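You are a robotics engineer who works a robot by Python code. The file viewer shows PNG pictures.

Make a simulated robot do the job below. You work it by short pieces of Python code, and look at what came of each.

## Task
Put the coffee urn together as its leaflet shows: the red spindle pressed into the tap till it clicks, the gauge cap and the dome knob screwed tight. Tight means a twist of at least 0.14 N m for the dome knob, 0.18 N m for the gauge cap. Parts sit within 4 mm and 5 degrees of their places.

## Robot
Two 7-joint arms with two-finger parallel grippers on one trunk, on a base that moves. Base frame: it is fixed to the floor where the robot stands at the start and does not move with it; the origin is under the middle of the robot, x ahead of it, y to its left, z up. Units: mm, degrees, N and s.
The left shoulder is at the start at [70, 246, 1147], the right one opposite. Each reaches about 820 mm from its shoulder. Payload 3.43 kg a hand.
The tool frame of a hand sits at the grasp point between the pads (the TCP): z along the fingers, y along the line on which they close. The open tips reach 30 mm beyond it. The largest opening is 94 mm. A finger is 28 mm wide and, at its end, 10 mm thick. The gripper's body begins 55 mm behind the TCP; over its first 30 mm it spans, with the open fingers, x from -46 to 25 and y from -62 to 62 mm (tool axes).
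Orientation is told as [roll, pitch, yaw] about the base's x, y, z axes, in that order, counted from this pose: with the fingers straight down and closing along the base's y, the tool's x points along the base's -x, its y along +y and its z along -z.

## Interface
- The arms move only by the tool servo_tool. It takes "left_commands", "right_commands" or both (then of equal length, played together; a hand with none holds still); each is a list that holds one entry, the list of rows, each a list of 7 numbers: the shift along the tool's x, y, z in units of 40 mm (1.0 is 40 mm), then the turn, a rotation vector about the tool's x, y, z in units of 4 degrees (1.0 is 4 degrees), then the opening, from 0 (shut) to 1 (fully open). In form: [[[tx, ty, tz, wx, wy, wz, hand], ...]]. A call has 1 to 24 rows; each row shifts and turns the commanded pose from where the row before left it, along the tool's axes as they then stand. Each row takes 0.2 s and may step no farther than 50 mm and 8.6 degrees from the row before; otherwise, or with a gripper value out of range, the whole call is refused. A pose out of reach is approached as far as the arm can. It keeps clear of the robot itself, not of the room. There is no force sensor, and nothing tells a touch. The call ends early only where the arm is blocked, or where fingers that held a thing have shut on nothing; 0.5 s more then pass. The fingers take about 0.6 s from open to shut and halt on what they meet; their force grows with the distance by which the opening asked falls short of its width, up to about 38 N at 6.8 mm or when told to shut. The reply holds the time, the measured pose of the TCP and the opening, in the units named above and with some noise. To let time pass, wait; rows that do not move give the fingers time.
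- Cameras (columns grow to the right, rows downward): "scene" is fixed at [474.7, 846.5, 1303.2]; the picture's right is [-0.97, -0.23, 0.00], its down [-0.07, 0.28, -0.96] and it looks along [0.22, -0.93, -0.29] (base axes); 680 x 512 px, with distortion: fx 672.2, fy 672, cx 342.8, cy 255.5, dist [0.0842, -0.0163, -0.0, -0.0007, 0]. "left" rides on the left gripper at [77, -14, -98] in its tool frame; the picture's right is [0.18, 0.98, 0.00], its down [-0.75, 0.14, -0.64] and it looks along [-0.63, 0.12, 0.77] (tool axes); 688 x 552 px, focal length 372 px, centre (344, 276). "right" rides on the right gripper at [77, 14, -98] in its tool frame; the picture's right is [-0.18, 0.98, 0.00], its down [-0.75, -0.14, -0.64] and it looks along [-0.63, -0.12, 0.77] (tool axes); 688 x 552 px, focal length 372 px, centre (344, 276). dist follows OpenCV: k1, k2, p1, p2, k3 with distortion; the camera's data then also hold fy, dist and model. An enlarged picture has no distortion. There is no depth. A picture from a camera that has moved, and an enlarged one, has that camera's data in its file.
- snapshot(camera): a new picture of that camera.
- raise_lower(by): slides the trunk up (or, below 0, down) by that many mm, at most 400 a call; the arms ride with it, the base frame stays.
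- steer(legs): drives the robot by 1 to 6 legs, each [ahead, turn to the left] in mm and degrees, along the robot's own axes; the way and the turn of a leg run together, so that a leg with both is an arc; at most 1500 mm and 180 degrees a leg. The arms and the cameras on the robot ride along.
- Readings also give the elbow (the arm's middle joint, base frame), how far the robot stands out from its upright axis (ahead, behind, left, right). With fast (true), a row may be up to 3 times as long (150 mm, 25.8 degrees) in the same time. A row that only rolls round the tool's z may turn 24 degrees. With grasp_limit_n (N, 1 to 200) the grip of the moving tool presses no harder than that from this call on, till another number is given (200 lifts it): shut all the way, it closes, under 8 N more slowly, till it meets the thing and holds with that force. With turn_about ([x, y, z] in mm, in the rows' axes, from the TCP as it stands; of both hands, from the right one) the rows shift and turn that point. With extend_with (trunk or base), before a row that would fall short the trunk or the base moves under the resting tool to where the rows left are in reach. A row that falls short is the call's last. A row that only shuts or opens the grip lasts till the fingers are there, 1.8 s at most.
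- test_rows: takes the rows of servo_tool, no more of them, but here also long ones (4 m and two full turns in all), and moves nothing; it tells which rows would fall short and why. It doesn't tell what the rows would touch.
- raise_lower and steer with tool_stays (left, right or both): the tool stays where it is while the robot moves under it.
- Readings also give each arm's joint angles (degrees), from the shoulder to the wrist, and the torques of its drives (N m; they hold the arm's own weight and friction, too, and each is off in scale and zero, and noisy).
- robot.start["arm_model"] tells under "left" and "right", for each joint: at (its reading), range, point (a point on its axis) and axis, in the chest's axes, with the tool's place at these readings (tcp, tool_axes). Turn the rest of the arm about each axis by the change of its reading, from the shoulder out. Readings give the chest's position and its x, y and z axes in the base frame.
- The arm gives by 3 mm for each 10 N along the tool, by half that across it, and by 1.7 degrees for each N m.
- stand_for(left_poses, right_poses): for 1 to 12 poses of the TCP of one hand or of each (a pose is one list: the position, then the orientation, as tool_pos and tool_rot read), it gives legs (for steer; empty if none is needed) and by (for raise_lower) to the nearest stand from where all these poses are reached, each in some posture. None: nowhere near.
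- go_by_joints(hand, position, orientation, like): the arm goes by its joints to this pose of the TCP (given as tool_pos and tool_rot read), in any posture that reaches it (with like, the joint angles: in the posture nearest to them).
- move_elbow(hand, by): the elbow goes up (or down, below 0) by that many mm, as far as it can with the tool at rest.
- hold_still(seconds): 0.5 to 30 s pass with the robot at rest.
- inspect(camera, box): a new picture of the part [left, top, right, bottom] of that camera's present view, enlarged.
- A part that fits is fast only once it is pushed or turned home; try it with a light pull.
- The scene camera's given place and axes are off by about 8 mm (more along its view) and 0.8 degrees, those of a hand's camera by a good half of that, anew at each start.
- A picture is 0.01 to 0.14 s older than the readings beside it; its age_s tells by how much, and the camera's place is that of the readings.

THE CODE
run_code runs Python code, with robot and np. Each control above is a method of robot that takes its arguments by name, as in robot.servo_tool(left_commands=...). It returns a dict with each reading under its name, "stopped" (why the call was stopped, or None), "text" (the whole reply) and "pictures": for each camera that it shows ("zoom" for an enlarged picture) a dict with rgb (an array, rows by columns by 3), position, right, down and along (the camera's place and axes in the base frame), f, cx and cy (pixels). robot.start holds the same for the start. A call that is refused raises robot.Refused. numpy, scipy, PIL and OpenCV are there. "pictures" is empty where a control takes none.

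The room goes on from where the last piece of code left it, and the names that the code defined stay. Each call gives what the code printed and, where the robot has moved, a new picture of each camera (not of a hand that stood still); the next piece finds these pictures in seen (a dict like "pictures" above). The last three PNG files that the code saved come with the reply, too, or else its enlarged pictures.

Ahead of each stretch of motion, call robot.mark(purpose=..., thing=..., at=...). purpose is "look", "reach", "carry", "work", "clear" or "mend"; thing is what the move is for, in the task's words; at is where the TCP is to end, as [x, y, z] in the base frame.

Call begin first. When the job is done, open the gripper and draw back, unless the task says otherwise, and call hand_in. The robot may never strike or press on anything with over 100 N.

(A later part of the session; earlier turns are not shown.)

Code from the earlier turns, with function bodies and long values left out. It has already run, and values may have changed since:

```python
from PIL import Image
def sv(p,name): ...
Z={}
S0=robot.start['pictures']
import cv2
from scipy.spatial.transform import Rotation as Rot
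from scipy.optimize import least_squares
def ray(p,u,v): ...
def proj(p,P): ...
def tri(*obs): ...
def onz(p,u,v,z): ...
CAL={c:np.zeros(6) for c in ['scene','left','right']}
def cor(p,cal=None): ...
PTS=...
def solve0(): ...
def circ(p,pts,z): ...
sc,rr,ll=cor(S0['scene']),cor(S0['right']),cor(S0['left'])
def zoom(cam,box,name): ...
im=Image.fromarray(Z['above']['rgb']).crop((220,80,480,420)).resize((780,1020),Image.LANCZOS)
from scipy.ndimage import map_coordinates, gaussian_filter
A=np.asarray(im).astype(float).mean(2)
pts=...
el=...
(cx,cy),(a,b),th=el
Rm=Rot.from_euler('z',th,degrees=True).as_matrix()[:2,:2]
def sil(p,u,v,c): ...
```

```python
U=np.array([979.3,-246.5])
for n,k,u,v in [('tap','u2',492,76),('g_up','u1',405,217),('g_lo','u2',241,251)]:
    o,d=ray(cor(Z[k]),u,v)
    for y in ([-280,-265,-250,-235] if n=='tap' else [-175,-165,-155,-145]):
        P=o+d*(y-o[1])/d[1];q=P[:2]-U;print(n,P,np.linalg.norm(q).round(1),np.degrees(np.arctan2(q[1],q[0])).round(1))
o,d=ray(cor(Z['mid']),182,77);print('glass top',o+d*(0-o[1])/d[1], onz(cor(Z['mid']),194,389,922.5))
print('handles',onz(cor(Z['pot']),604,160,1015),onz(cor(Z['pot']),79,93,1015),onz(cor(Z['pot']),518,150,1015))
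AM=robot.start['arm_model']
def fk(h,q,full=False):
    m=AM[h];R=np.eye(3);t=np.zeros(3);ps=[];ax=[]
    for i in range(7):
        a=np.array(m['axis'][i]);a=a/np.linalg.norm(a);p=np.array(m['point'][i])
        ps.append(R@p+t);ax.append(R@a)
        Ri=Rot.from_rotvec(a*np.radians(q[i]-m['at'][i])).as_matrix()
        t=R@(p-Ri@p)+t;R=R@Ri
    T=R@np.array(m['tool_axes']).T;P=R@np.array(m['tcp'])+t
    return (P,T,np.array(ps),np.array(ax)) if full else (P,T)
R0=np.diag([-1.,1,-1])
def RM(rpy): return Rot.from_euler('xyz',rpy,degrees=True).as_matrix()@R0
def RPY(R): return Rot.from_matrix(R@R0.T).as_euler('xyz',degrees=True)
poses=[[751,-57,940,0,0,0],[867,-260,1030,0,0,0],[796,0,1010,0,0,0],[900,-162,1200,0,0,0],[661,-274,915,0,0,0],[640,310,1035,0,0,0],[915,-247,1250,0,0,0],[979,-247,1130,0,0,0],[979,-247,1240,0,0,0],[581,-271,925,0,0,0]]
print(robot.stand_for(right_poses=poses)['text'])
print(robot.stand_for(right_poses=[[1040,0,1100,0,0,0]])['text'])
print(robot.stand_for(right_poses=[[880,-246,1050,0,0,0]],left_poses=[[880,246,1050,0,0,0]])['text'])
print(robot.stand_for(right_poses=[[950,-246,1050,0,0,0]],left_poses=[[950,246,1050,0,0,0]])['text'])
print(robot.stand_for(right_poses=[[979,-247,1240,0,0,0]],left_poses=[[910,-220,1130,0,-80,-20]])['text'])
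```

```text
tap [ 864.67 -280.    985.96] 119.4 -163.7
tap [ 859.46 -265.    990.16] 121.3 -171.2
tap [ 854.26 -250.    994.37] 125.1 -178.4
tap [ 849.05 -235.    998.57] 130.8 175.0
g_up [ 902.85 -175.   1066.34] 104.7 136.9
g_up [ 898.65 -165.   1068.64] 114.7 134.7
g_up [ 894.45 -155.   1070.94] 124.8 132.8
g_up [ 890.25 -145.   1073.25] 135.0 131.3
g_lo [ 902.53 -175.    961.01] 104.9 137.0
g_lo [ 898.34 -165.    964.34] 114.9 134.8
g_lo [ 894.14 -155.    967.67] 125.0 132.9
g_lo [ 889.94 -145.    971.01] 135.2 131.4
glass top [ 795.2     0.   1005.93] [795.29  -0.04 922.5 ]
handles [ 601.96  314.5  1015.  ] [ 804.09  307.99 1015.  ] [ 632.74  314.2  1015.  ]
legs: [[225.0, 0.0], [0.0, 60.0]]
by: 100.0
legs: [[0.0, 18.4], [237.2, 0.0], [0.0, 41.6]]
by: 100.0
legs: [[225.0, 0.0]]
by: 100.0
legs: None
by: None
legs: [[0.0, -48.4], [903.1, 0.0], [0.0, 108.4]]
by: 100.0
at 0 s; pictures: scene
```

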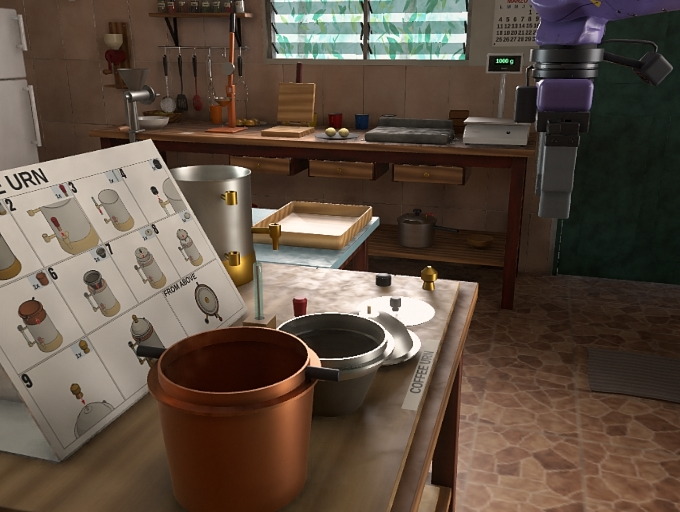

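```python
RNG=np.array(AM['right']['range'])
def ik(h,P,R,q0,w=1e-3):
    f=lambda q:(lambda p,T:np.r_[p-P,300*Rot.from_matrix(T@R.T).as_rotvec(),w*(q-q0)])(*fk(h,q))
    s=least_squares(f,np.clip(q0,RNG[:,0]+2.1,RNG[:,1]-2.1),bounds=(RNG[:,0]+2,RNG[:,1]-2),max_nfev=40)
    return s.x,np.linalg.norm(s.fun[:6])
def tochest(P,yaw,st):
    Rz=Rot.from_euler('z',st[2],degrees=True).as_matrix()
    return Rz.T@(np.array(P)-[st[0],st[1],st[3]]),Rz.T@RM([0,0,yaw])
import time;t=time.time()
seq=[('spin',[751,-57,950],10),('tap',[860,-268,1038],10),('glass',[795,0,1026],10),('gauge hi',[897,-162,1215],0),('cap',[661,-274,922],0),('gauge',[897,-162,1095],0),('pot',[665,258,1035],-30),('pot hi',[945,-302,1250],-30),('spr',[622,-152,930],0),('knob',[581,-271,935],0),('urn',[979,-247,1240],0)]
for st in [(225,20,45,1246)]:
    q=np.array(robot.start['right_joint angles'])
    for n,P,yaw in seq:
        q,e=ik('right',*tochest(P,yaw,st),q,0.01);print(n,q.round(0),round(e,1),fk('right',q,True)[2][3].round(0))
print(time.time()-t)
```

```text
spin [ 129.  117.   40.  129.  -78. -108.   89.] 0.0 [  -7. -512.  -90.]
tap [ 127.  126.   71.  101.  -60. -133.   61.] 0.0 [ -41. -497.  -97.]
glass [ 118.   95.   58.  121.  -61. -106.   95.] 0.0 [  75. -537.  -15.]
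gauge hi [ 103.   98.  105.   91.  -19. -162.  110.] 0.0 [  56. -537.    5.]
cap [ 61. 145.  69. 134. -84. -55.  47.] 0.0 [-129. -435.   97.]
gauge [  63.  108.  116.   98.  -47. -108.   72.] 0.0 [  19. -530.   40.]
pot [  92.   44.   85.  106.  -58. -104.  170.] 0.0 [ 299. -425.    4.]
pot hi [  65.   99.  145.   64.  -28. -162.  111.] 7.4 [  54. -535.   35.]
spr [ 63. 129.  72. 142. -91. -63.  77.] 38.0 [ -79. -488.   64.]
knob [ 24. 145.  73. 142. -87. -16.  36.] 15.8 [ -30. -435.  197.]
urn [ 144.   85.   67.   56.  -32. -162.   84.] 0.0 [ 110. -532.   36.]
0.36310625076293945
at 0 s; pictures: none, as the robot has not moved
```

```python
from scipy.optimize import minimize
def best(h,P,R,q0,free7=False):
    def eq(x):
        p,T=fk(h,x[:7]);return np.r_[(p-P)/10,30*Rot.from_matrix(T@R.T).as_rotvec()]
    n=7
    cons=[{'type':'eq','fun':eq},{'type':'ineq','fun':lambda x:np.r_[x[:n]-RNG[:n,0]-x[7],RNG[:n,1]-x[:n]-x[7]]}]
    q,e=ik(h,P,R,q0,0.01)
    s=minimize(lambda x:-x[7],np.r_[q,0],constraints=cons,method='SLSQP',options=dict(maxiter=60))
    return s.x[:7],s.x[7] if np.linalg.norm(eq(s.x))<.1 else -99
q0=np.array([120,100,60,110,-55,-110,80.])
t=time.time()
for st in [(220,30,36,1255),(220,0,33,1255),(220,-40,30,1255),(220,-80,28,1255),(220,60,40,1255),(215,-130,28,1255)]:
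    out=[best('right',*tochest(P,yaw,st),q0) for n,P,yaw in seq]
    print(st,[f"{n}:{m:.0f}" for (n,_,_),(q,m) in zip(seq,out)])
    if st[1] in(0,):
        for (n,_,_),(q,m) in zip(seq,out): print('   ',n,q.round(0),fk('right',q,True)[2][3].round(0))
print(time.time()-t)
```

```text
(220, 30, 36, 1255) ['spin:22', 'tap:41', 'glass:31', 'gauge hi:24', 'cap:13', 'gauge:48', 'pot:35', 'pot hi:19', 'spr:-2', 'knob:-0', 'urn:32']
(220, 0, 33, 1255) ['spin:26', 'tap:47', 'glass:37', 'gauge hi:34', 'cap:11', 'gauge:53', 'pot:31', 'pot hi:27', 'spr:-1', 'knob:-3', 'urn:37']
    spin [104.  77.  55. 118. -74. -82.  88.] [ 161. -522.    5.]
    tap [ 121.  100.   59.   97.  -60. -110.   57.] [  57. -536.  -26.]
    glass [110.  65.  61. 107. -58. -92.  90.] [ 212. -498.   36.]
    gauge hi [ 136.   74.   57.   83.  -32. -130.   88.] [ 155. -517.   66.]
    cap [106. 135.  52. 133. -88. -95.  66.] [-107. -466.  -70.]
    gauge [ 117.   80.   65.   90.  -50. -111.   78.] [ 145. -527.   23.]
    pot [118.   8.  49.  86. -35. -71. 141.] [ 334. -267.  120.]
    pot hi [ 143.   71.   49.   56.  -31. -137.   95.] [ 154. -513.   81.]
    spr [ 92. 110.  55. 145. -93. -86.  98.] [  -4. -527.  -19.]
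    knob [ 85. 145.  58. 147. -94. -82.  63.] [-153. -433.    3.]
    urn [ 133.   60.   48.   46.  -28. -127.   59.] [ 205. -485.   99.]
(220, -40, 30, 1255) ['spin:32', 'tap:47', 'glass:44', 'gauge hi:41', 'cap:10', 'gauge:58', 'pot:26', 'pot hi:33', 'spr:2', 'knob:-5', 'urn:41']
(220, -80, 28, 1255) ['spin:38', 'tap:48', 'glass:53', 'gauge hi:45', 'cap:10', 'gauge:60', 'pot:16', 'pot hi:37', 'spr:7', 'knob:-6', 'urn:37']
(220, 60, 40, 1255) ['spin:18', 'tap:32', 'glass:26', 'gauge hi:15', 'cap:14', 'gauge:47', 'pot:36', 'pot hi:6', 'spr:-2', 'knob:4', 'urn:24']
(215, -130, 28, 1255) ['spin:46', 'tap:50', 'glass:57', 'gauge hi:47', 'cap:11', 'gauge:62', 'pot:-99', 'pot hi:40', 'spr:12', 'knob:-4', 'urn:30']
3.490389347076416
at 0 s; pictures: none, as the robot has not moved
```

```python
for q4 in [2,10,20,30,40,50,130,135,138,140,142,144]:
    q=q0.copy();q[3]=q4;_,_,ps,_=fk('right',q,True);print(q4,np.linalg.norm(ps[5]-ps[1]).round(0),end='; ')
seq=[('spin',[751,-57,950],10),('tap',[860,-268,1038],10),('glass',[795,0,1026],10),('gauge hi',[897,-162,1215],0),('cap',[661,-274,922],0),('gauge',[897,-162,1095],0),('pot',[655,264,1038],-45),('pot hi',[932,-294,1250],-45),('spr',[622,-152,927],0),('dome',[636,-9,973],0),('knob',[581,-271,930],0),('urn',[979,-247,1222],0)]
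print()
for st in [(222,0,25,1255),(222,-30,25,1255),(222,-55,25,1255),(222,-80,26,1255)]:
    out=[best('right',*tochest(P,yaw,st),q0) for n,P,yaw in seq]
    print(st,[f"{n}:{m:.0f}/{q[3]:.0f}" for (n,_,_),(q,m) in zip(seq,out)])
```

```text
2 625.0; 10 627.0; 20 625.0; 30 618.0; 40 607.0; 50 591.0; 130 320.0; 135 297.0; 138 282.0; 140 273.0; 142 263.0; 144 253.0; 
(222, 0, 25, 1255) ['spin:33/111', 'tap:52/92', 'glass:45/99', 'gauge hi:42/76', 'cap:13/131', 'gauge:59/82', 'pot:19/76', 'pot hi:36/55', 'spr:4/140', 'dome:14/130', 'knob:-1/145', 'urn:34/36']
(222, -30, 25, 1255) ['spin:36/108', 'tap:51/93', 'glass:49/95', 'gauge hi:44/75', 'cap:12/132', 'gauge:60/82', 'pot:16/66', 'pot hi:37/57', 'spr:6/138', 'dome:18/126', 'knob:-3/147', 'urn:35/37']
(222, -55, 25, 1255) ['spin:38/106', 'tap:50/94', 'glass:52/92', 'gauge hi:45/73', 'cap:11/133', 'gauge:61/80', 'pot:13/57', 'pot hi:38/58', 'spr:7/137', 'dome:22/122', 'knob:-4/148', 'urn:35/37']
(222, -80, 26, 1255) ['spin:40/104', 'tap:49/95', 'glass:55/89', 'gauge hi:46/73', 'cap:11/133', 'gauge:61/80', 'pot:10/47', 'pot hi:38/60', 'spr:8/136', 'dome:25/119', 'knob:-4/148', 'urn:38/40']
at 0 s; pictures: none, as the robot has not moved
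```

```python
ST={'r':robot.start};LOG=[]
def rec(r,tag=None,show=True):
    if 'right_tool_pos' in r: ST['r']=r;LOG.append({k:v for k,v in r.items() if k!='pictures'})
    for c,p in r.get('pictures',{}).items():
        p['cam']=c;p['rd']=len(LOG)-1
        if tag: Z[tag+'_'+c[0]]=p
    if show and 'right_tool_pos' in r:
        print(r['clock'],'stopped',r['stopped'],'pos',r['right_tool_pos'],'rot',r['right_tool_rot'],'w',r['right_gripper_width'],'\n  q',r['right_joint angles'],'tq',r['right_joint torques'],'chest',r.get('chest position'))
    return r
def zoom(cam,box,name):
    p=robot.inspect(camera=cam,box=[int(round(b)) for b in box])['pictures']['zoom'];p['cam']=cam;p['rd']=len(LOG)-1;Z[name]=p;return p
def snap(cam,name):
    p=robot.snapshot(camera=cam)['pictures'][cam];p['cam']=cam;p['rd']=len(LOG)-1;Z[name]=p;return p
LOG.append({k:v for k,v in robot.start.items() if k!='pictures'})
for k in Z: Z[k]['rd']=0
for k in S0: S0[k]['rd']=0;Z['s0_'+k[0]]=S0[k]
robot.mark(purpose="reach",thing="red spindle",at=[751,-57,950])
r=rec(robot.raise_lower(by=105))
snap('right','s1_r');snap('left','s1_l');snap('scene','s1_s')
r=rec(robot.steer(legs=[[184,0],[38,25]]),'s2');print(r['text'])
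```

```text
1.9 stopped None pos [381.9, -187.2, 1352.2] rot [0.1, 0.0, 0.0] w 94.0 
  q [169.5, 37.7, 45.5, 104.6, 5.8, -117.4, 84.1] tq [8.19, -3.37, 5.19, -6.99, 0.09, -0.02, 0.05] chest [-0.6, 0.7, 1250.8]
4.9 stopped None pos [645.0, -6.8, 1354.4] rot [0.1, -0.2, 24.6] w 94.0 
  q [169.6, 37.7, 45.4, 104.5, 5.9, -117.5, 84.1] tq [8.36, -2.6, 4.9, -6.67, -0.09, 0.15, 0.0] chest [220.3, 6.9, 1251.2]
clock: 4.9
left_tool_pos: [566.2, 250.3, 1263.9]
left_tool_rot: [0.0, -0.2, 24.5]
left_gripper_width: 93.8
left_joint angles: [140.7, 30.4, 67.1, 103.7, 99.1, 105.7, -150.2]
left_joint torques: [11.54, 0.86, 6.54, -4.24, -0.05, -0.27, -0.08]
left_elbow: [292.3, 445.1, 1450.1]
right_tool_pos: [645.0, -6.8, 1354.4]
right_tool_rot: [0.1, -0.2, 24.6]
right_gripper_width: 94.0
right_joint angles: [169.6, 37.7, 45.4, 104.5, 5.9, -117.5, 84.1]
right_joint torques: [8.36, -2.6, 4.9, -6.67, -0.09, 0.15, 0.0]
right_elbow: [513.2, -307.1, 1485.0]
trunk travel left (down, up): [-832.0, 8.0]
robot x, y, heading: [223.0, 6.1, 24.5]
stands out: [471.0, 272.0, 440.0, 487.0]
chest position: [220.3, 6.9, 1251.2]
chest axes: [[0.9106, 0.4133, 0.0013], [-0.4133, 0.9106, 0.0007], [-0.0009, -0.0012, 1.0]]
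at 5 s; pictures: scene, right, left
```

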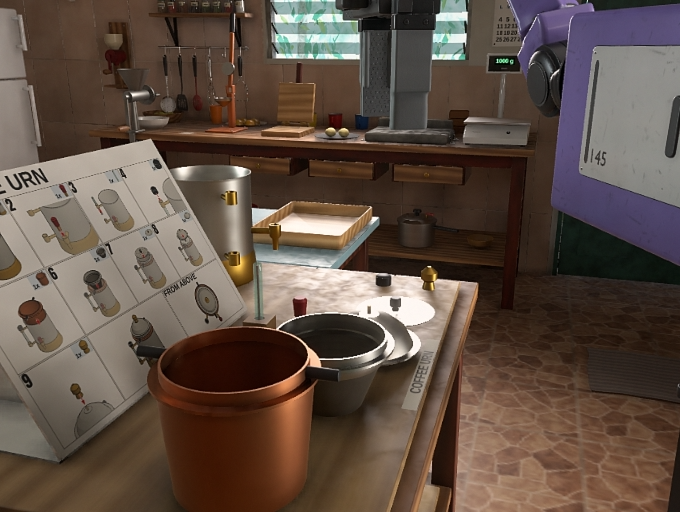

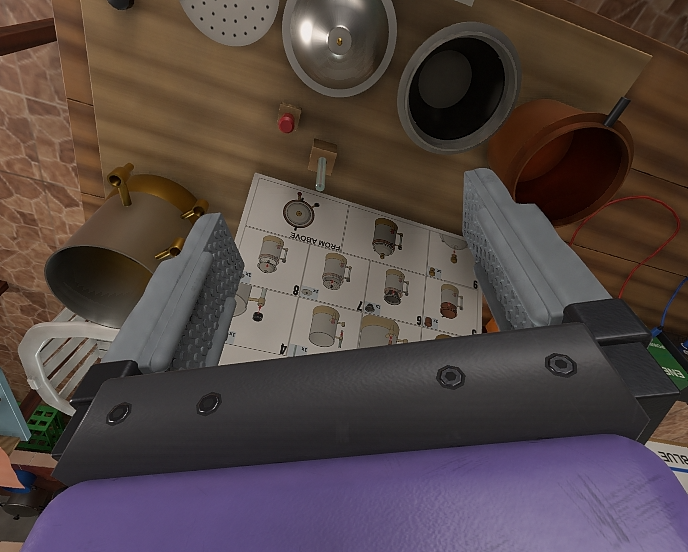

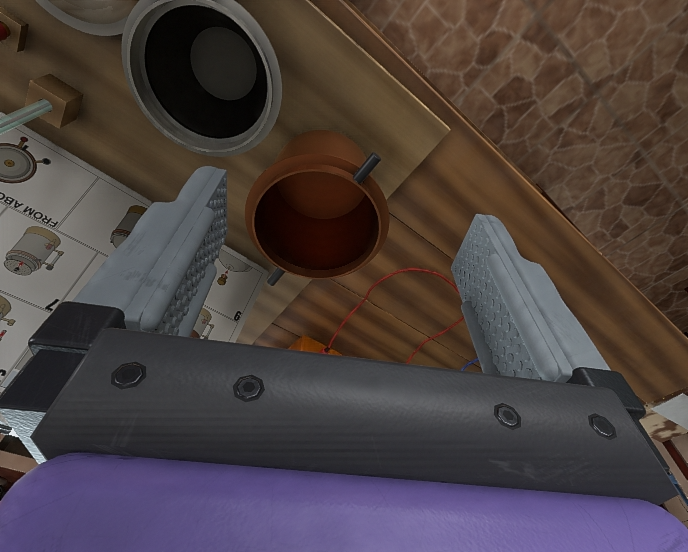

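```python
zoom('right',[95,155,215,265],'A1');zoom('right',[250,95,375,195],'A2');zoom('right',[30,160,230,335],'A3')
```

```text
at 5 s; pictures: 046_zoom.png, 047_zoom.png, 048_zoom.png
```

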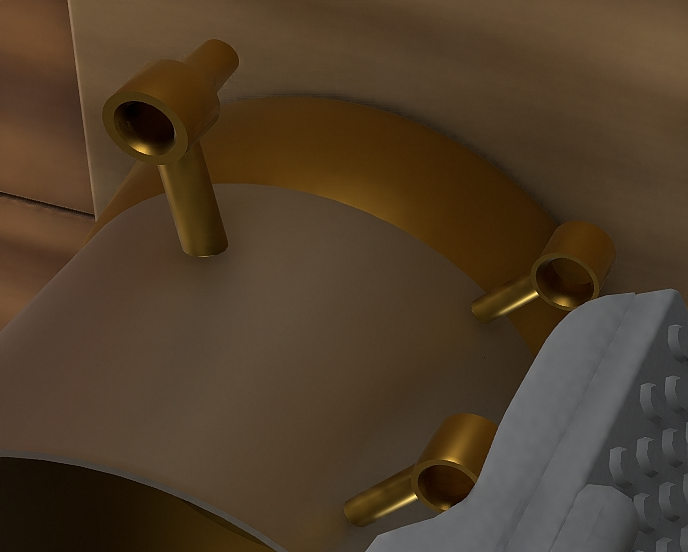

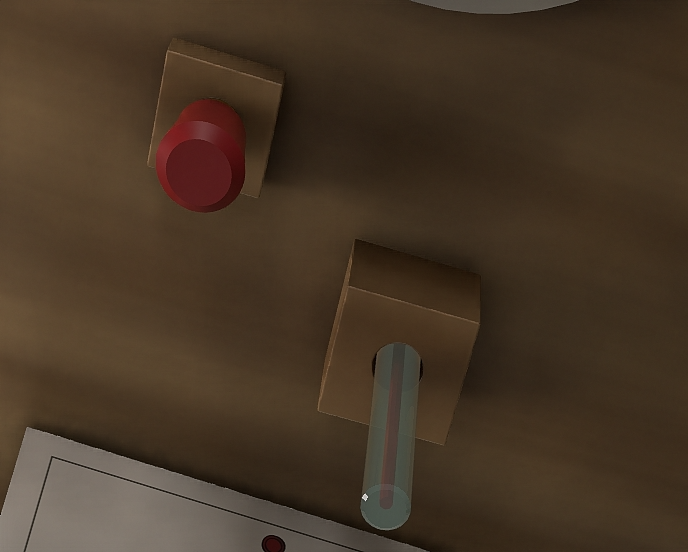

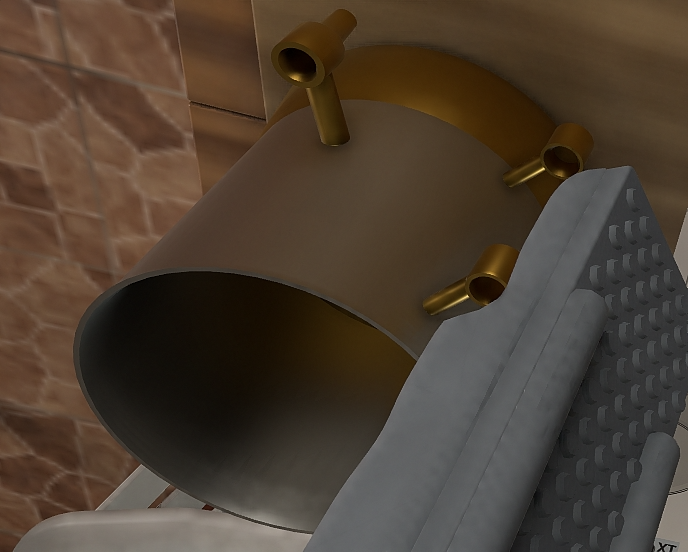

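```python
zoom('right',[245,170,360,262],'A4');zoom('right',[270,0,410,110],'A5');zoom('left',[225,125,410,295],'A6')
```

```text
at 5 s; pictures: 049_zoom.png, 050_zoom.png, 051_zoom.png
```

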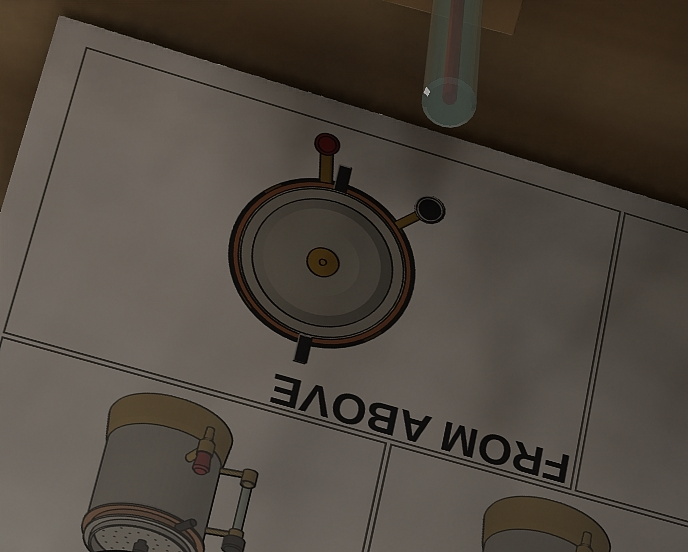

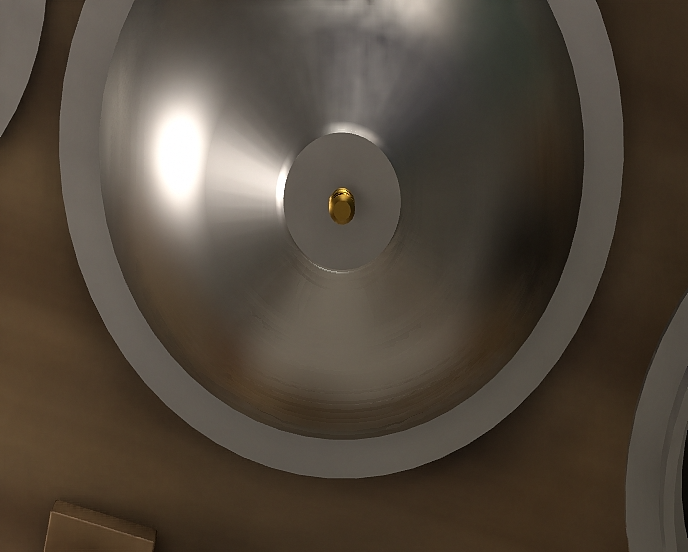

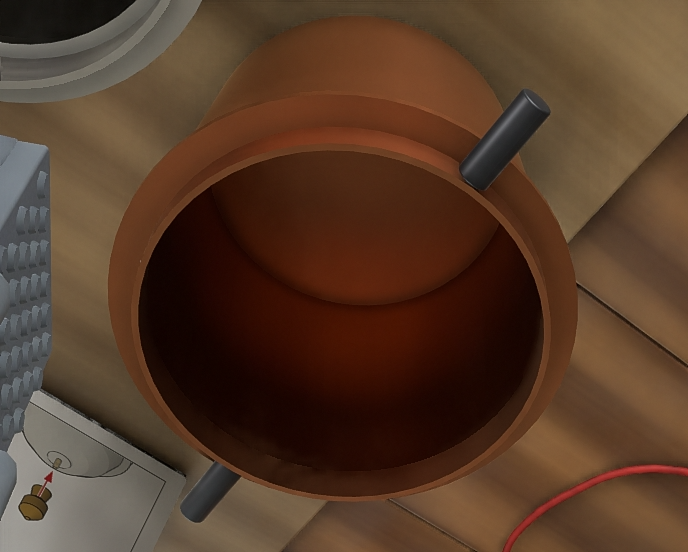

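```python
zoom('left',[105,0,300,165],'A7');zoom('left',[0,10,150,140],'A8');zoom('right',[385,10,645,230],'A9')
```

```text
at 5 s; pictures: 052_zoom.png, 053_zoom.png, 054_zoom.png
```

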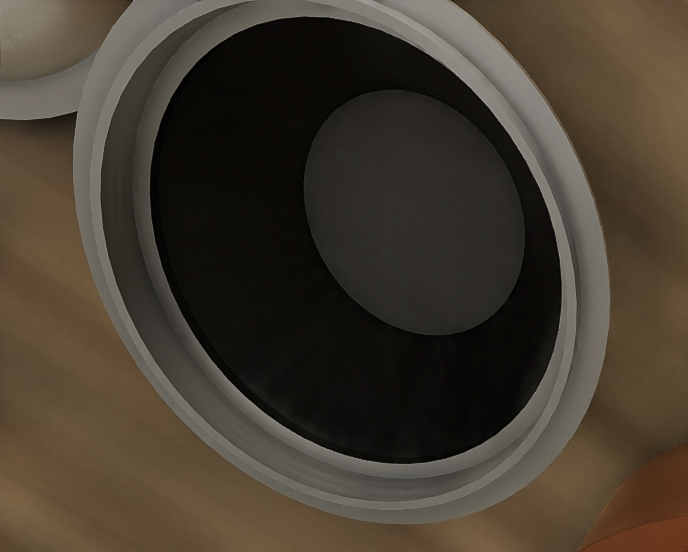

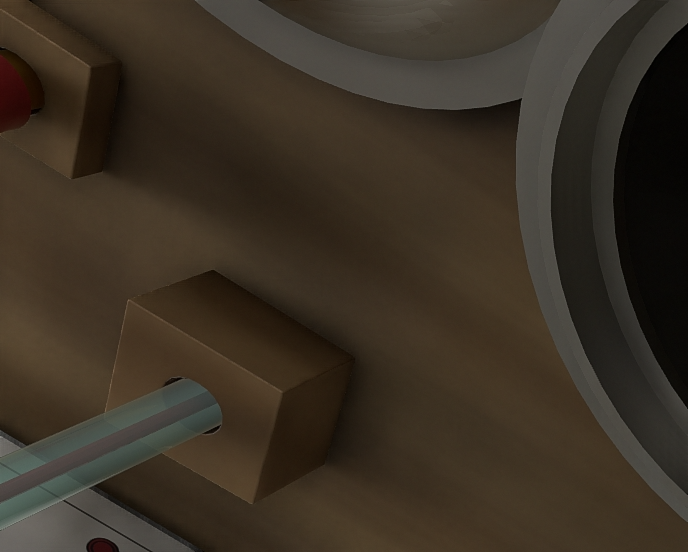

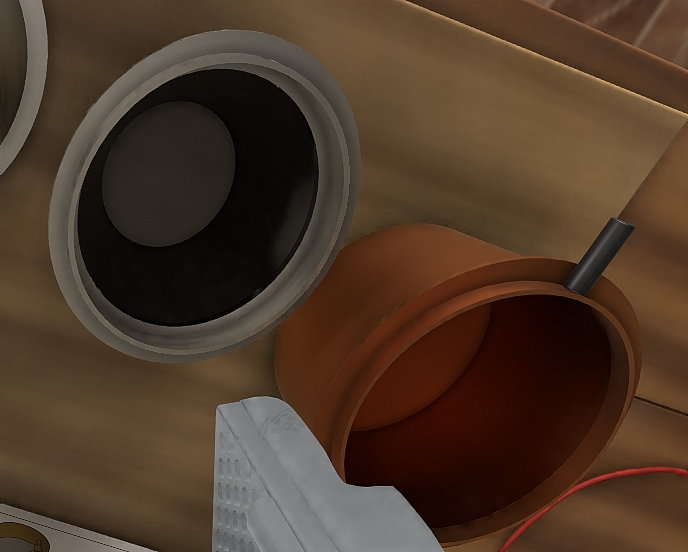

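```python
for h in ['right','left']:
  for k in ['s0','s1','s2']:
    p=Z[k+'_'+h[0]];L=LOG[p['rd']];R=RM(L[h+'_tool_rot'])
    Pf,Tf=fk(h,L[h+'_joint angles']);Rc=np.array(L['chest axes']).T
    print(h,k,p['position'],R.T@(p['position']-L[h+'_tool_pos']),(R.T@p['along']).round(4).tolist(),(R.T@p['right']).round(4).tolist(),L[h+'_tool_pos'],Rc@Pf+L['chest position'])
zoom('scene',[340,30,470,135],'grip2')
zoom('right',[150,195,270,385],'fingR1');zoom('right',[445,160,575,340],'fingR2')
```

```text
right s0 [ 302.6 -169.6 1346.9] [ 79.3  16.1 -98.8] [-0.6309, -0.1168, 0.767] [-0.1824, 0.9832, -0.0003] [381.9, -185.7, 1248.1] [ 381.26 -186.24 1247.6 ]
right s1 [ 303.9 -171.3 1451.7] [ 78.    16.07 -99.47] [-0.6322, -0.1173, 0.7659] [-0.1834, 0.983, -0.0007] [381.9, -187.2, 1352.2] [ 380.49 -184.9  1351.45]
Traceback (most recent call last):
  File "code23", line 4, in <module>
    p=Z[k+'_'+h[0]];L=LOG[p['rd']];R=RM(L[h+'_tool_rot'])
      ~^^^^^^^^^^^^
KeyError: 's2_r'
at 5 s; pictures: none, as the robot has not moved
```

```python
snap('right','s2_r');snap('left','s2_l');snap('scene','s2_s')
for h in ['right','left']:
  for k in ['s0','s1','s2']:
    p=Z[k+'_'+h[0]];L=LOG[p['rd']];R=RM(L[h+'_tool_rot'])
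    Pf,Tf=fk(h,L[h+'_joint angles']);Rc=np.array(L['chest axes']).T
    print(h,k,p['position'],R.T@(p['position']-L[h+'_tool_pos']),(R.T@p['along']).round(4).tolist(),(R.T@p['right']).round(4).tolist(),L[h+'_tool_pos'],Rc@Pf+L['chest position'])
zoom('scene',[340,30,470,135],'grip2')
zoom('right',[150,195,270,385],'fingR1');zoom('right',[445,160,575,340],'fingR2')
```

```text
right s0 [ 302.6 -169.6 1346.9] [ 79.3  16.1 -98.8] [-0.6309, -0.1168, 0.767] [-0.1824, 0.9832, -0.0003] [381.9, -185.7, 1248.1] [ 381.26 -186.24 1247.6 ]
right s1 [ 303.9 -171.3 1451.7] [ 78.    16.07 -99.47] [-0.6322, -0.1173, 0.7659] [-0.1834, 0.983, -0.0007] [381.9, -187.2, 1352.2] [ 380.49 -184.9  1351.45]
right s2 [ 567.9  -25.2 1451.8] [ 77.42  15.54 -97.64] [-0.6306, -0.1194, 0.7669] [-0.1866, 0.9825, -0.0005] [645.0, -6.8, 1354.4] [ 644.21   -5.19 1353.06]
left s0 [ 340.6   65.6 1255.9] [ 75.23 -14.3  -97.93] [-0.6298, 0.1176, 0.7678] [0.1843, 0.9829, 0.0006] [416.0, 79.9, 1158.1] [ 416.68   79.54 1156.96]
left s1 [ 340.6   64.4 1360.4] [ 76.83 -14.9  -98.83] [-0.6311, 0.1177, 0.7667] [0.1842, 0.9829, 0.0008] [417.6, 79.3, 1261.7] [ 415.41   80.47 1261.31]
left s2 [ 503.8  205.2 1362.8] [ 75.14 -15.16 -99.16] [-0.6295, 0.1182, 0.7679] [0.1838, 0.9829, -0.0005] [566.2, 250.3, 1263.9] [ 566.28  251.71 1262.86]
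at 5 s; pictures: 058_zoom.png, 059_zoom.png, 060_zoom.png
```

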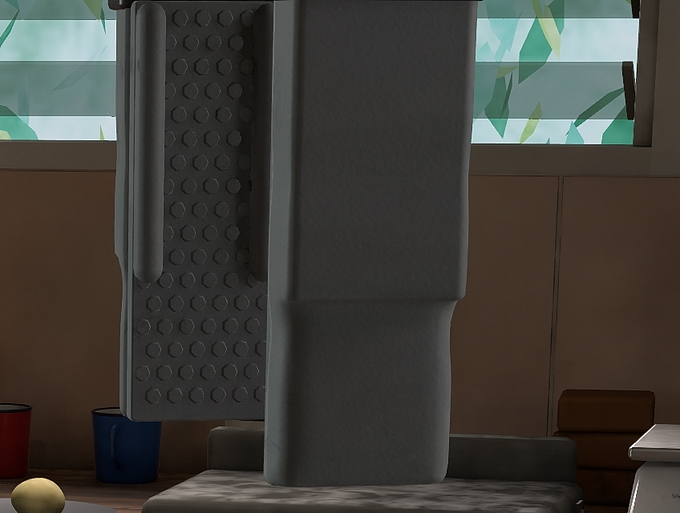

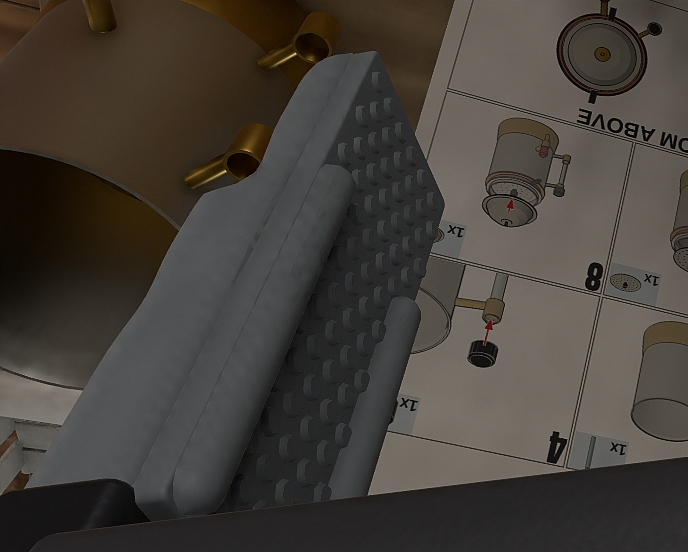

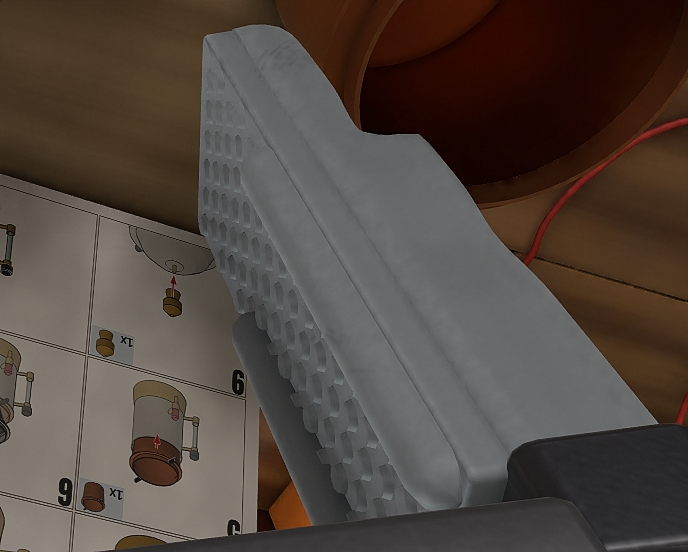

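```python
from scipy.sparse import lil_matrix
def orth(R):
    U_,_,Vt=np.linalg.svd(R);return U_@Vt
def camR(p): return orth(np.stack([p['right'],p['down'],p['along']],1).astype(float))
MNT={}
for h in ['right','left']:
    Rs=[RM(LOG[Z[k+'_'+h[0]]['rd']][h+'_tool_rot']).T@camR(Z[k+'_'+h[0]]) for k in ['s0','s1','s2']]
    MNT[h]=(np.array([77,14.3 if h=='right' else -14.3,-98.2]),orth(sum(Rs)))
def rv(v): return Rot.from_rotvec(np.radians(v)).as_matrix()
PRI={}
def prior(h,rd):
    if (h,rd) not in PRI:
        L=LOG[rd];R=RM(L[h+'_tool_rot']);P=np.array(L[h+'_tool_pos'])
        ps=[p for p in Z.values() if p['cam']==h and p['rd']==rd]
        if not ps: return P,R
        R=orth(R+camR(ps[0])@MNT[h][1].T);P=(P+ps[0]['position']-R@MNT[h][0])/2
        PRI[h,rd]=(P,R)
    return PRI[h,rd]
V={('cal',c):CAL[c].copy() for c in CAL}
def tool(h,rd,V_=None):
    V_=V_ or V;P,R=prior(h,rd);d=V_.get(('st',h,rd))
    return (P,R) if d is None else (P+d[:3],rv(d[3:])@R)
def C(k,V_=None):
    V_=V_ or V;p=Z[k];c=V_['cal',p['cam']]
    if p['cam']=='scene': o,R=np.array(p['position']),SCR
    else:
        P,T=tool(p['cam'],p['rd'],V_);o,R=P+T@MNT[p['cam']][0],T@MNT[p['cam']][1]
    q=dict(p);q['position']=o+R@c[:3];q['R']=R@rv(c[3:]);q['right'],q['down'],q['along']=q['R'].T
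    return q
SCR=camR(S0['scene'])
def cdist(q,c,r,uv,E=np.eye(3)):
    K=np.array([[q['f'],0,q['cx']],[0,q['f'],q['cy']],[0,0,1]])
    H=K@q['R'].T@np.stack([E[:,0]*r,E[:,1]*r,c-q['position']],1);Hi=np.linalg.inv(H)
    y=np.c_[uv,np.ones(len(uv))]@Hi.T
    n=np.hypot(y[:,0],y[:,1]);f=n-np.abs(y[:,2])
    g=np.c_[y[:,0]/n,y[:,1]/n,-np.sign(y[:,2])]@Hi[:,:2]
    return f/np.linalg.norm(g,axis=1)
OBS=[]
def deps(k):
    p=Z[k];d=[('cal',p['cam'])]
    if p['cam']!='scene': d.append(('st',p['cam'],p['rd']));V.setdefault(d[-1],np.zeros(6))
    return d
def addp(n,*obs,s=1.5):
    if ('p',n) not in V: V['p',n]=tri(*[(C(k),u,v) for k,u,v in obs])[0]
    for k,u,v in obs: OBS.append((f'{n}@{k}',deps(k)+[('p',n)],lambda W,k=k,u=u,v=v:(proj(C(k,W),W['p',n])[0]-[u,v])/s))
def addc(n,k,uv,init=None,s=1.5):
    if ('c',n) not in V: V['c',n]=np.array(init,float)
    uv=np.array(uv,float);s=s*max(1,np.sqrt(len(uv)/10))
    OBS[:]=[o for o in OBS if o[0]!=f'{n}@{k}']
    OBS.append((f'{n}@{k}',deps(k)+[('c',n)],lambda W:cdist(C(k,W),W['c',n][:3],W['c',n][3],uv)/s))
V['fing',]=np.array([12.,30.,0.])
def addf(h,k,sx,sy,u,v,s=3):
    rd=Z[k]['rd'];V.setdefault(('st',h,rd),np.zeros(6));w=LOG[rd][h+'_gripper_width']/2
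    def f(W):
        P,T=tool(h,rd,W);a=W['fing',];return (proj(C(k,W),P+T@np.array([sx*a[0],sy*(w+a[2]),a[1]]))[0]-[u,v])/s
    OBS.append((f'f{sx}{sy}@{k}',list(set(deps(k)+[('st',h,rd),('fing',)])),f))
def solve(verbose=True,thr=2.5):
    keys=list(V);off=np.cumsum([0]+[len(V[k]) for k in keys]);ix={k:slice(off[i],off[i+1]) for i,k in enumerate(keys)}
    terms=list(OBS)
    for k in keys:
        if k[0]=='cal': sg=np.array([5,5,9,.5,.5,.5] if k[1]=='scene' else [2.7,2.7,4,.3,.3,.3]);terms.append((str(k),[k],lambda W,k=k,sg=sg:W[k]/sg))
        if k[0]=='st': terms.append((str(k),[k],lambda W,k=k:W[k]/np.array([.7,.7,.7,.08,.08,.08])))
    terms.append(('fing',[('fing',)],lambda W:(W['fing',]-[12,30,0])/[2,.7,1.5]))
    for it in range(6):
        Hh=np.eye(off[-1])*1e-6;g=np.zeros(off[-1]);cost=0
        for nm,d,f in terms:
            r=f(V);J=[];cols=[]
            for k in d:
                for j in range(len(V[k])):
                    V[k][j]+=1e-4;J.append((f(V)-r)/1e-4);V[k][j]-=1e-4;cols.append(ix[k].start+j)
            J=np.array(J).T;w=1/np.sqrt(1+(r/2)**2);cost+=(w*r*r).sum()
            Hh[np.ix_(cols,cols)]+=J.T@(J*w[:,None]);g[cols]+=J.T@(w*r)
        dx=-np.linalg.solve(Hh,g)
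        for k in keys: V[k]=V[k]+dx[ix[k]]
        if np.abs(dx).max()<.03: break
    sd=np.sqrt(np.diag(np.linalg.inv(Hh)))
    print('cost',round(cost,1),'big:',[(nm,np.abs(f(V)).max().round(1)) for nm,d,f in terms if np.abs(f(V)).max()>thr])
    for k in keys:
        if verbose is True or (verbose and k[-1] in verbose): print(k,V[k],'+-',sd[ix[k]].round(1))
for n in ['knob_top','cap_top','spr_top','stud_base']: addp(n,*PTS[n],s=2.5 if n=='cap_top' else 1.5)
addp('stud_top',*PTS['stud_top'],('A5',342,211))
addp('spin_top',*PTS['spin_top'],('A2',198.5,173))
addp('glass_top',('mid',182,77),('A2',385.5,507),('u2',383.5,316))
addp('tap',('u2',492,76),('A1',145.5,128))
addp('g_lo',('u2',241,251),('A1',565,281))
addp('g_up',('u1',405,217),('A1',448,487),s=2)
addp('gb1',('mid',287,369),('R2',417,345),('A2',349,286),('A8',129,300))
addp('gb2',('mid',235,421),('A2',479,322),('A8',283,393))
addp('gb3',('mid',100,407),('A2',444,444),('A8',253,503))
addp('gb4',('mid',157,356),('R2',403,421),('A2',318,410))
addp('gb1b',('R2',385,268),('L2',311,474),('A2',355,239),('A8',213,270))
addp('gb2b',('L2',403,486),('A2',481,276),('A8',354,358))
addp('sb1',('R2',215,225),('A2',168,50))
addp('sb2',('R2',313,216),('A2',282,85),('A8',90,68),('L2',237,419))
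addp('hand1',('pot',605,160),('A6',537,101),('A9',624,222),s=2)
addc('urn','u1',[(30,77),(150,57),(300,52),(450,62),(531,96),(480,122),(350,146),(220,153),(70,149)],[979,-247,1081.5,78.7])
addc('urn','A3',[(73,360),(100,295),(200,269),(300,287),(400,343),(110,434),(200,499),(300,532)])
addc('pot','pot',[(131,135),(200,66),(350,31),(470,50),(529,112),(450,180),(310,208),(190,190)],[702,311,1021,69])
addc('pot','A6',[(131,315),(330,144),(551,335),(360,501),(190,446)])
addc('bask','bask',[(58,137),(130,91),(260,69),(400,89),(499,165),(430,228),(260,256)],[653,145,976,66.5])
addc('bask','A7',[(90,180),(400,510),(577,300),(200,410)])
addc('bask','A9',[(68,230),(235,54),(350,170),(175,355)])
addc('dome','A5',[(59,140),(340,478),(623,150),(140,385),(76,0),(598,0)],[636,-9,899,73])
addc('dome','L2',[(290,23),(440,68),(544,230),(500,327),(350,378)])
addc('spr','R1',[(290,250),(470,92),(633,225),(450,379),(330,155),(580,330)],[622,-152,890,62.6])
addc('spr','L1',[(228,220),(380,99),(600,186),(400,433),(290,350)])
addc('spr','rt',[(145,243),(290,184),(495,255),(400,312)])
for k in ['fingR1','fingR2','grip2']:
    h='left' if k=='grip2' else 'right';P,T=tool(h,Z[k]['rd'])
    print(k,[(sx,sy,proj(C(k),P+T@np.array([sx*12,sy*47,30]))[0].round(0)) for sx in(1,-1) for sy in (1,-1)])
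solve()
```

```text
fingR1 [(1, 1, array([1074.,  -77.])), (1, -1, array([373.,  44.])), (-1, 1, array([1071.,   82.])), (-1, -1, array([436., 182.]))]
fingR2 [(1, 1, array([194.,  26.])), (1, -1, array([-546.,  154.])), (-1, 1, array([192., 194.])), (-1, -1, array([-479.,  299.]))]
grip2 [(1, 1, array([431., 479.])), (1, -1, array([280., 421.])), (-1, 1, array([291., 482.])), (-1, -1, array([159., 423.]))]
cost 75.1 big: [('bask@bask', np.float64(2.6)), ('bask@A7', np.float64(6.8)), ('dome@A5', np.float64(4.0))]
('cal', 'scene') [ 0.67  1.27  7.25 -0.73  0.35  0.05] +- [2.5 2.8 2.9 0.1 0.2 0.1]
('cal', 'left') [-1.73 -0.32  3.27  0.21 -0.24 -0.18] +- [1.9 1.9 2.5 0.1 0.2 0.2]
('cal', 'right') [ 1.11  1.05 -3.47 -0.14  0.08 -0.07] +- [2.2 2.1 2.5 0.2 0.2 0.2]
('fing',) [12. 30.  0.] +- [2.  0.7 1.5]
('p', 'knob_top') [ 582.17 -272.15  930.12] +- [2.9 3.1 3.1]
('st', 'right', 0) [-0.   -0.18  0.07  0.   -0.01 -0.03] +- [0.6 0.6 0.7 0.1 0.1 0.1]
('p', 'cap_top') [ 662.32 -275.62  906.99] +- [3.2 3.3 3.2]
('st', 'left', 0) [-0.1   0.04  0.04 -0.01  0.01  0.01] +- [0.6 0.6 0.6 0.1 0.1 0.1]
('p', 'spr_top') [ 622.08 -153.38  913.36] +- [2.8 2.7 3. ]
('p', 'stud_base') [637.47 -11.04 941.62] +- [2.6 2.3 2.9]
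('p', 'stud_top') [637.53 -10.61 953.71] +- [2.5 2.2 2.9]
('st', 'right', 2) [-0.1   0.24  0.05 -0.01 -0.    0.04] +- [0.6 0.6 0.7 0.1 0.1 0.1]
('p', 'spin_top') [751.78 -57.86 937.41] +- [2.9 2.5 3. ]
('p', 'glass_top') [ 794.11    1.17 1006.81] +- [2.9 2.4 2.8]
('p', 'tap') [ 859.78 -266.93  989.41] +- [3.7 3.5 3. ]
('p', 'g_lo') [ 897.65 -165.07  964.5 ] +- [3.6 3.2 3. ]
('p', 'g_up') [ 897.64 -164.7  1068.14] +- [3.6 3.1 2.8]
('p', 'gb1') [775.74 -16.29 924.3 ] +- [3.  2.5 3. ]
('st', 'left', 2) [ 0.21 -0.06 -0.12 -0.01 -0.01 -0.  ] +- [0.6 0.6 0.6 0.1 0.1 0.1]
('p', 'gb2') [777.09  19.29 924.53] +- [2.9 2.4 3. ]
('p', 'gb3') [812.99  17.66 924.09] +- [3.1 2.5 3. ]
('p', 'gb4') [811.6  -18.03 923.65] +- [3.1 2.6 3.1]
('p', 'gb1b') [775.98 -16.44 890.1 ] +- [3.  2.5 3.2]
('p', 'gb2b') [777.51  19.26 890.12] +- [3.  2.5 3.2]
('p', 'sb1') [736.43 -72.33 900.6 ] +- [3.  2.6 3.2]
('p', 'sb2') [737.83 -42.6  901.  ] +- [2.9 2.5 3.1]
('p', 'hand1') [ 603.01  309.11 1013.72] +- [2.1 1.9 2.8]
('c', 'urn') [ 979.33 -252.02 1079.92   78.34] +- [4.3 3.6 2.9 0.7]
('c', 'pot') [ 703.64  305.45 1019.34   69.52] +- [2.4 2.  2.8 0.4]
('c', 'bask') [653.29 142.32 975.86  65.94] +- [2.4 2.  2.8 0.3]
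('c', 'dome') [637.46 -11.88 899.04  73.12] +- [2.6 2.3 3.1 0.4]
('c', 'spr') [ 622.01 -153.02  891.55   62.39] +- [2.8 2.7 3.1 0.3]
at 5 s; pictures: none, as the robot has not moved
```

```python
addf('right','fingR1',1,-1,376,52);addf('right','fingR1',-1,-1,445,204);addf('right','fingR2',1,1,204,37);addf('right','fingR2',-1,1,199,229)
addf('left','grip2',-1,-1,133,420);addf('left','grip2',-1,1,265,481,s=4)
def cpts(c,r,n=120,E=np.eye(3)):
    t=np.linspace(0,2*np.pi,n,endpoint=False);return np.array(c)+r*(np.outer(np.cos(t),E[:,0])+np.outer(np.sin(t),E[:,1]))
def edges(k,c,r,w=4,n=120,thr=2.0,arc=None,sign=0,E=np.eye(3),sm=1.0):
    q=C(k);uv=proj(q,cpts(c,r,n,E));tg=np.roll(uv,-1,0)-np.roll(uv,1,0);nm=np.c_[tg[:,1],-tg[:,0]];nm/=np.linalg.norm(nm,axis=1)[:,None]
    if ((uv-uv.mean(0))*nm).sum()<0: nm=-nm
    I=gaussian_filter(np.asarray(q['rgb']).astype(float),(sm,sm,0));H,W=I.shape[:2];s=np.arange(-w,w+.01,.25);out=[]
    for i,(p,m) in enumerate(zip(uv,nm)):
        a=360*i/n
        if arc and not any((a-a0)%360<=(a1-a0) for a0,a1 in arc): continue
        if not(w+1<p[0]<W-w-2 and w+1<p[1]<H-w-2): continue
        g=np.stack([map_coordinates(I[:,:,ch],[p[1]+m[1]*s,p[0]+m[0]*s],order=1) for ch in range(3)],1)
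        d=np.gradient(gaussian_filter(g,(2,0),mode='nearest'),axis=0)*4
        d=np.linalg.norm(d,axis=1) if sign==0 else sign*d.sum(1)/1.7
        j=d.argmax()
        if d[j]>thr and 1<j<len(s)-2: out.append(p+m*s[j])
    return np.array(out)
def fitc(k,uv,c4,fixr=False):
    q=C(k);f=lambda x:np.r_[cdist(q,np.r_[x[:2],c4[2]],x[2],np.array(uv,float)),(x[2]-c4[3])*(100 if fixr else 0)]
    s=least_squares(f,[c4[0],c4[1],c4[3]],loss='soft_l1',f_scale=.7);return np.r_[s.x[:2],c4[2],s.x[2]],s.fun[:-1]
def over(k,circs=[],pts=[],uvs=[],name=None,scale=1,crop=None,gain=1):
    q=C(k);I=np.clip(255*(np.asarray(q['rgb'])/255.)**(1/gain),0,255).astype(np.uint8);o=np.zeros(2)
    if crop: I=I[crop[1]:crop[3],crop[0]:crop[2]];o=np.array(crop[:2])
    I=cv2.resize(I,None,fx=scale,fy=scale,interpolation=cv2.INTER_CUBIC);T=lambda uv:((np.array(uv)-o+.5)*scale-.5)
    for c in circs: cv2.polylines(I,[np.round(T(proj(q,cpts(c[:3],c[3])))*16).astype(np.int32)],True,(0,255,0),1,cv2.LINE_AA,4)
    for P in pts: cv2.drawMarker(I,tuple(np.round(T(proj(q,P)[0])).astype(int).tolist()),(0,255,255),cv2.MARKER_CROSS,9,1)
    for uv in uvs: cv2.circle(I,tuple(np.round(T(uv)).astype(int).tolist()),1,(255,0,255),-1)
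    if name: Image.fromarray(I).save(name)
    return I
def mosaic(ims,name,nc=2):
    H=max(i.shape[0] for i in ims);W=max(i.shape[1] for i in ims);nr=-(-len(ims)//nc);M=np.zeros((H*nr,W*nc,3),np.uint8)
    for j,i in enumerate(ims): M[j//nc*H:j//nc*H+i.shape[0],j%nc*W:j%nc*W+i.shape[1]]=i
    Image.fromarray(M).save(name)
def auto(n,k,uv0,c4,w=3,**kw):
    c,_=fitc(k,uv0,c4) if uv0 is not None else (np.array(c4,float),0)
    for i in range(2):
        e=edges(k,c[:3],c[3],w=w,**kw);c,res=fitc(k,e,c)
    e=e[np.abs(res)<1.2];print(n,k,c,len(e),res[np.abs(res)<1.2].std().round(2))
    if n: addc(n,k,e,c,s=.8)
    return over(k,[],uvs=e,gain=1.4)
ims=[]
ims.append(auto('urn','u1',[(30,77),(150,57),(300,52),(450,62),(531,96),(480,122),(350,146),(220,153),(70,149)],V['c','urn']))
ims.append(auto('urn','A3',[(73,360),(100,295),(200,269),(300,287),(400,343),(110,434),(200,499),(300,532)],V['c','urn'],arc=[(230,380)]))
ims.append(auto('urn_in','A3',[(81,360),(105,297),(200,272),(300,290),(400,347),(112,431),(200,496),(300,529)],V['c','urn'],arc=[(130,260)],sign=1))
ims.append(auto('pot_in','A6',[(138,315),(330,150),(544,335),(360,496),(192,442)],V['c','pot'],sign=1))
ims.append(auto('pot_in','pot',[(137,135),(203,68),(350,34),(468,53),(523,112),(447,176),(310,202),(192,185)],V['c','pot'],sign=1))
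ims.append(auto('pot_in','A9',[(345,465),(400,358),(545,294),(629,370),(590,462),(480,534)],V['c','pot'],sign=1))
mosaic(ims,'m1.png',3);ims=[]
ims.append(auto('dome','A5',[(59,140),(340,478),(623,150),(140,385),(76,0),(598,0)],V['c','dome'],w=5))
ims.append(auto('dome','L2',[(290,23),(440,68),(544,230),(500,327),(350,378)],V['c','dome'],arc=[(0,150)]))
ims.append(auto('bask','bask',[(58,137),(130,91),(260,69),(400,89),(499,165),(430,228),(260,256)],V['c','bask'],sign=-1))
ims.append(auto('bask_led','A7',[(150,190),(310,16),(400,463),(230,385),(530,410)],[653,143,960,56],sign=1,arc=[(240,420)]))
ims.append(auto('bask_led','A9',[(78,230),(318,170),(175,326),(270,281),(100,300)],[653,143,960,56],sign=1,arc=[(-40,150)]))
ims.append(auto('bask_fl','A7',[(73,165),(400,523),(610,310),(190,420),(560,465)],[653,143,960,73],w=4))
ims.append(auto('bask_fl','A9',[(48,230),(240,29),(361,165),(170,363),(75,322)],[653,143,960,73],w=4))
ims.append(auto('spr','R1',None,V['c','spr'],w=5));ims.append(auto('spr','rt',None,V['c','spr'],w=4,sign=-1))
mosaic(ims,'m2.png',3)
solve()
```

```text
urn u1 [ 977.9  -252.84 1079.92   77.06] 78 0.54
urn A3 [ 979.45 -252.23 1079.92   78.25] 44 0.2
urn_in A3 [ 979.04 -251.32 1079.92   76.51] 41 0.37
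pot_in A6 [ 703.3   305.26 1019.34   67.13] 120 0.31
pot_in pot [ 704.23  304.57 1019.34   67.38] 119 0.13
pot_in A9 [ 703.3   305.67 1019.34   66.84] 95 0.29
dome A5 [637.92 -11.1  899.04  72.43] 80 0.21
dome L2 [638.14 -11.56 899.04  72.79] 49 0.24
bask bask [653.89 142.39 975.86  66.3 ] 83 0.19
bask_led A7 [652.29 142.6  960.    57.86] 61 0.16
bask_led A9 [653.12 140.67 960.    58.04] 64 0.16
bask_fl A7 [656.17 140.9  960.    75.57] 90 0.42
bask_fl A9 [654.94 144.42 960.    75.32] 115 0.32
spr R1 [ 622.18 -153.26  891.55   62.54] 120 0.37
spr rt [ 621.89 -153.37  891.55   62.5 ] 87 0.35
cost 75.1 big: [('pot@pot', np.float64(2.6)), ('pot@A6', np.float64(3.0)), ('bask@A7', np.float64(7.5))]
('cal', 'scene') [ 3.54  0.42 11.31 -0.74  0.43  0.09] +- [1.5 1.2 2.4 0.1 0.1 0.1]
('cal', 'left') [-1.59 -0.44  0.93  0.37 -0.16 -0.04] +- [1.2 1.  0.9 0.1 0.1 0.1]
('cal', 'right') [-1.17 -0.68 -3.82  0.02  0.37  0.08] +- [0.4 0.6 1.2 0.1 0.1 0.1]
('fing',) [13.8  29.99  0.75] +- [0.3 0.7 0.4]
('p', 'knob_top') [ 578.02 -270.46  931.77] +- [1.1 1.2 1.4]
('st', 'right', 0) [ 0.21 -0.21  0.37  0.   -0.05 -0.03] +- [0.6 0.6 0.6 0.1 0.1 0.1]
('p', 'cap_top') [ 657.5  -273.78  908.97] +- [1.4 1.5 1.6]
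('st', 'left', 0) [-0.18 -0.12  0.06 -0.03  0.    0.01] +- [0.6 0.6 0.6 0.1 0.1 0.1]
('p', 'spr_top') [ 617.92 -152.46  915.22] +- [1.  1.  1.4]
('p', 'stud_base') [633.49 -10.81 943.45] +- [0.9 1.  1.3]
('p', 'stud_top') [633.72 -10.49 955.39] +- [0.8 0.9 1.2]
('st', 'right', 2) [-0.03  0.29  0.05  0.02  0.06  0.01] +- [0.6 0.6 0.6 0.1 0.1 0.1]
('p', 'spin_top') [746.98 -57.32 939.27] +- [1.1 1.  1.3]
('p', 'glass_top') [ 789.23    0.97 1008.19] +- [1.1 1.  1.2]
('p', 'tap') [ 853.44 -263.97  991.32] +- [1.5 1.7 1.4]
('p', 'g_lo') [ 891.23 -163.29  966.43] +- [1.5 1.5 1.4]
('p', 'g_up') [ 891.44 -163.38 1069.25] +- [1.5 1.4 1.3]
('p', 'gb1') [770.75 -15.9  926.36] +- [1.1 1.  1.3]
('st', 'left', 2) [ 0.05  0.11 -0.46  0.01  0.02 -0.02] +- [0.6 0.6 0.6 0.1 0.1 0.1]
('p', 'gb2') [772.15  19.46 926.55] +- [1.1 1.  1.3]
('p', 'gb3') [807.74  17.87 926.15] +- [1.2 1.1 1.4]
('p', 'gb4') [806.3  -17.6  925.73] +- [1.2 1.1 1.4]
('p', 'gb1b') [770.73 -15.93 892.52] +- [1.2 1.  1.5]
('p', 'gb2b') [772.38  19.51 892.39] +- [1.2 1.  1.6]
('p', 'sb1') [731.72 -71.5  902.48] +- [1.2 1.  1.7]
('p', 'sb2') [732.93 -42.03 903.26] +- [1.1 1.  1.4]
('p', 'hand1') [ 599.68  308.3  1015.55] +- [0.9 1.2 1.3]
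('c', 'urn') [ 970.49 -249.36 1081.32   76.64] +- [1.9 1.8 1.2 0.4]
('c', 'pot') [ 699.65  304.38 1021.13   69.1 ] +- [0.9 1.2 1.1 0.3]
('c', 'bask') [649.79 141.93 977.55  65.81] +- [0.8 0.9 1.2 0.2]
('c', 'dome') [633.74 -10.69 901.66  71.96] +- [0.9 0.9 1.4 0.2]
('c', 'spr') [ 617.88 -152.11  893.51   62.16] +- [1.  1.  1.3 0.2]
('c', 'urn_in') [ 970.41 -248.79 1081.2    74.86] +- [676.3 370.3 624.3 125.1]
('c', 'pot_in') [ 699.57  304.22 1021.4    66.76] +- [0.9 1.2 1.1 0.2]
('c', 'bask_led') [649.94 141.61 957.57  58.31] +- [0.8 0.9 1.4 0.2]
('c', 'bask_fl') [649.94 141.61 968.4   74.02] +- [0.8 0.9 1.3 0.2]
at 5 s; pictures: none, as the robot has not moved
```

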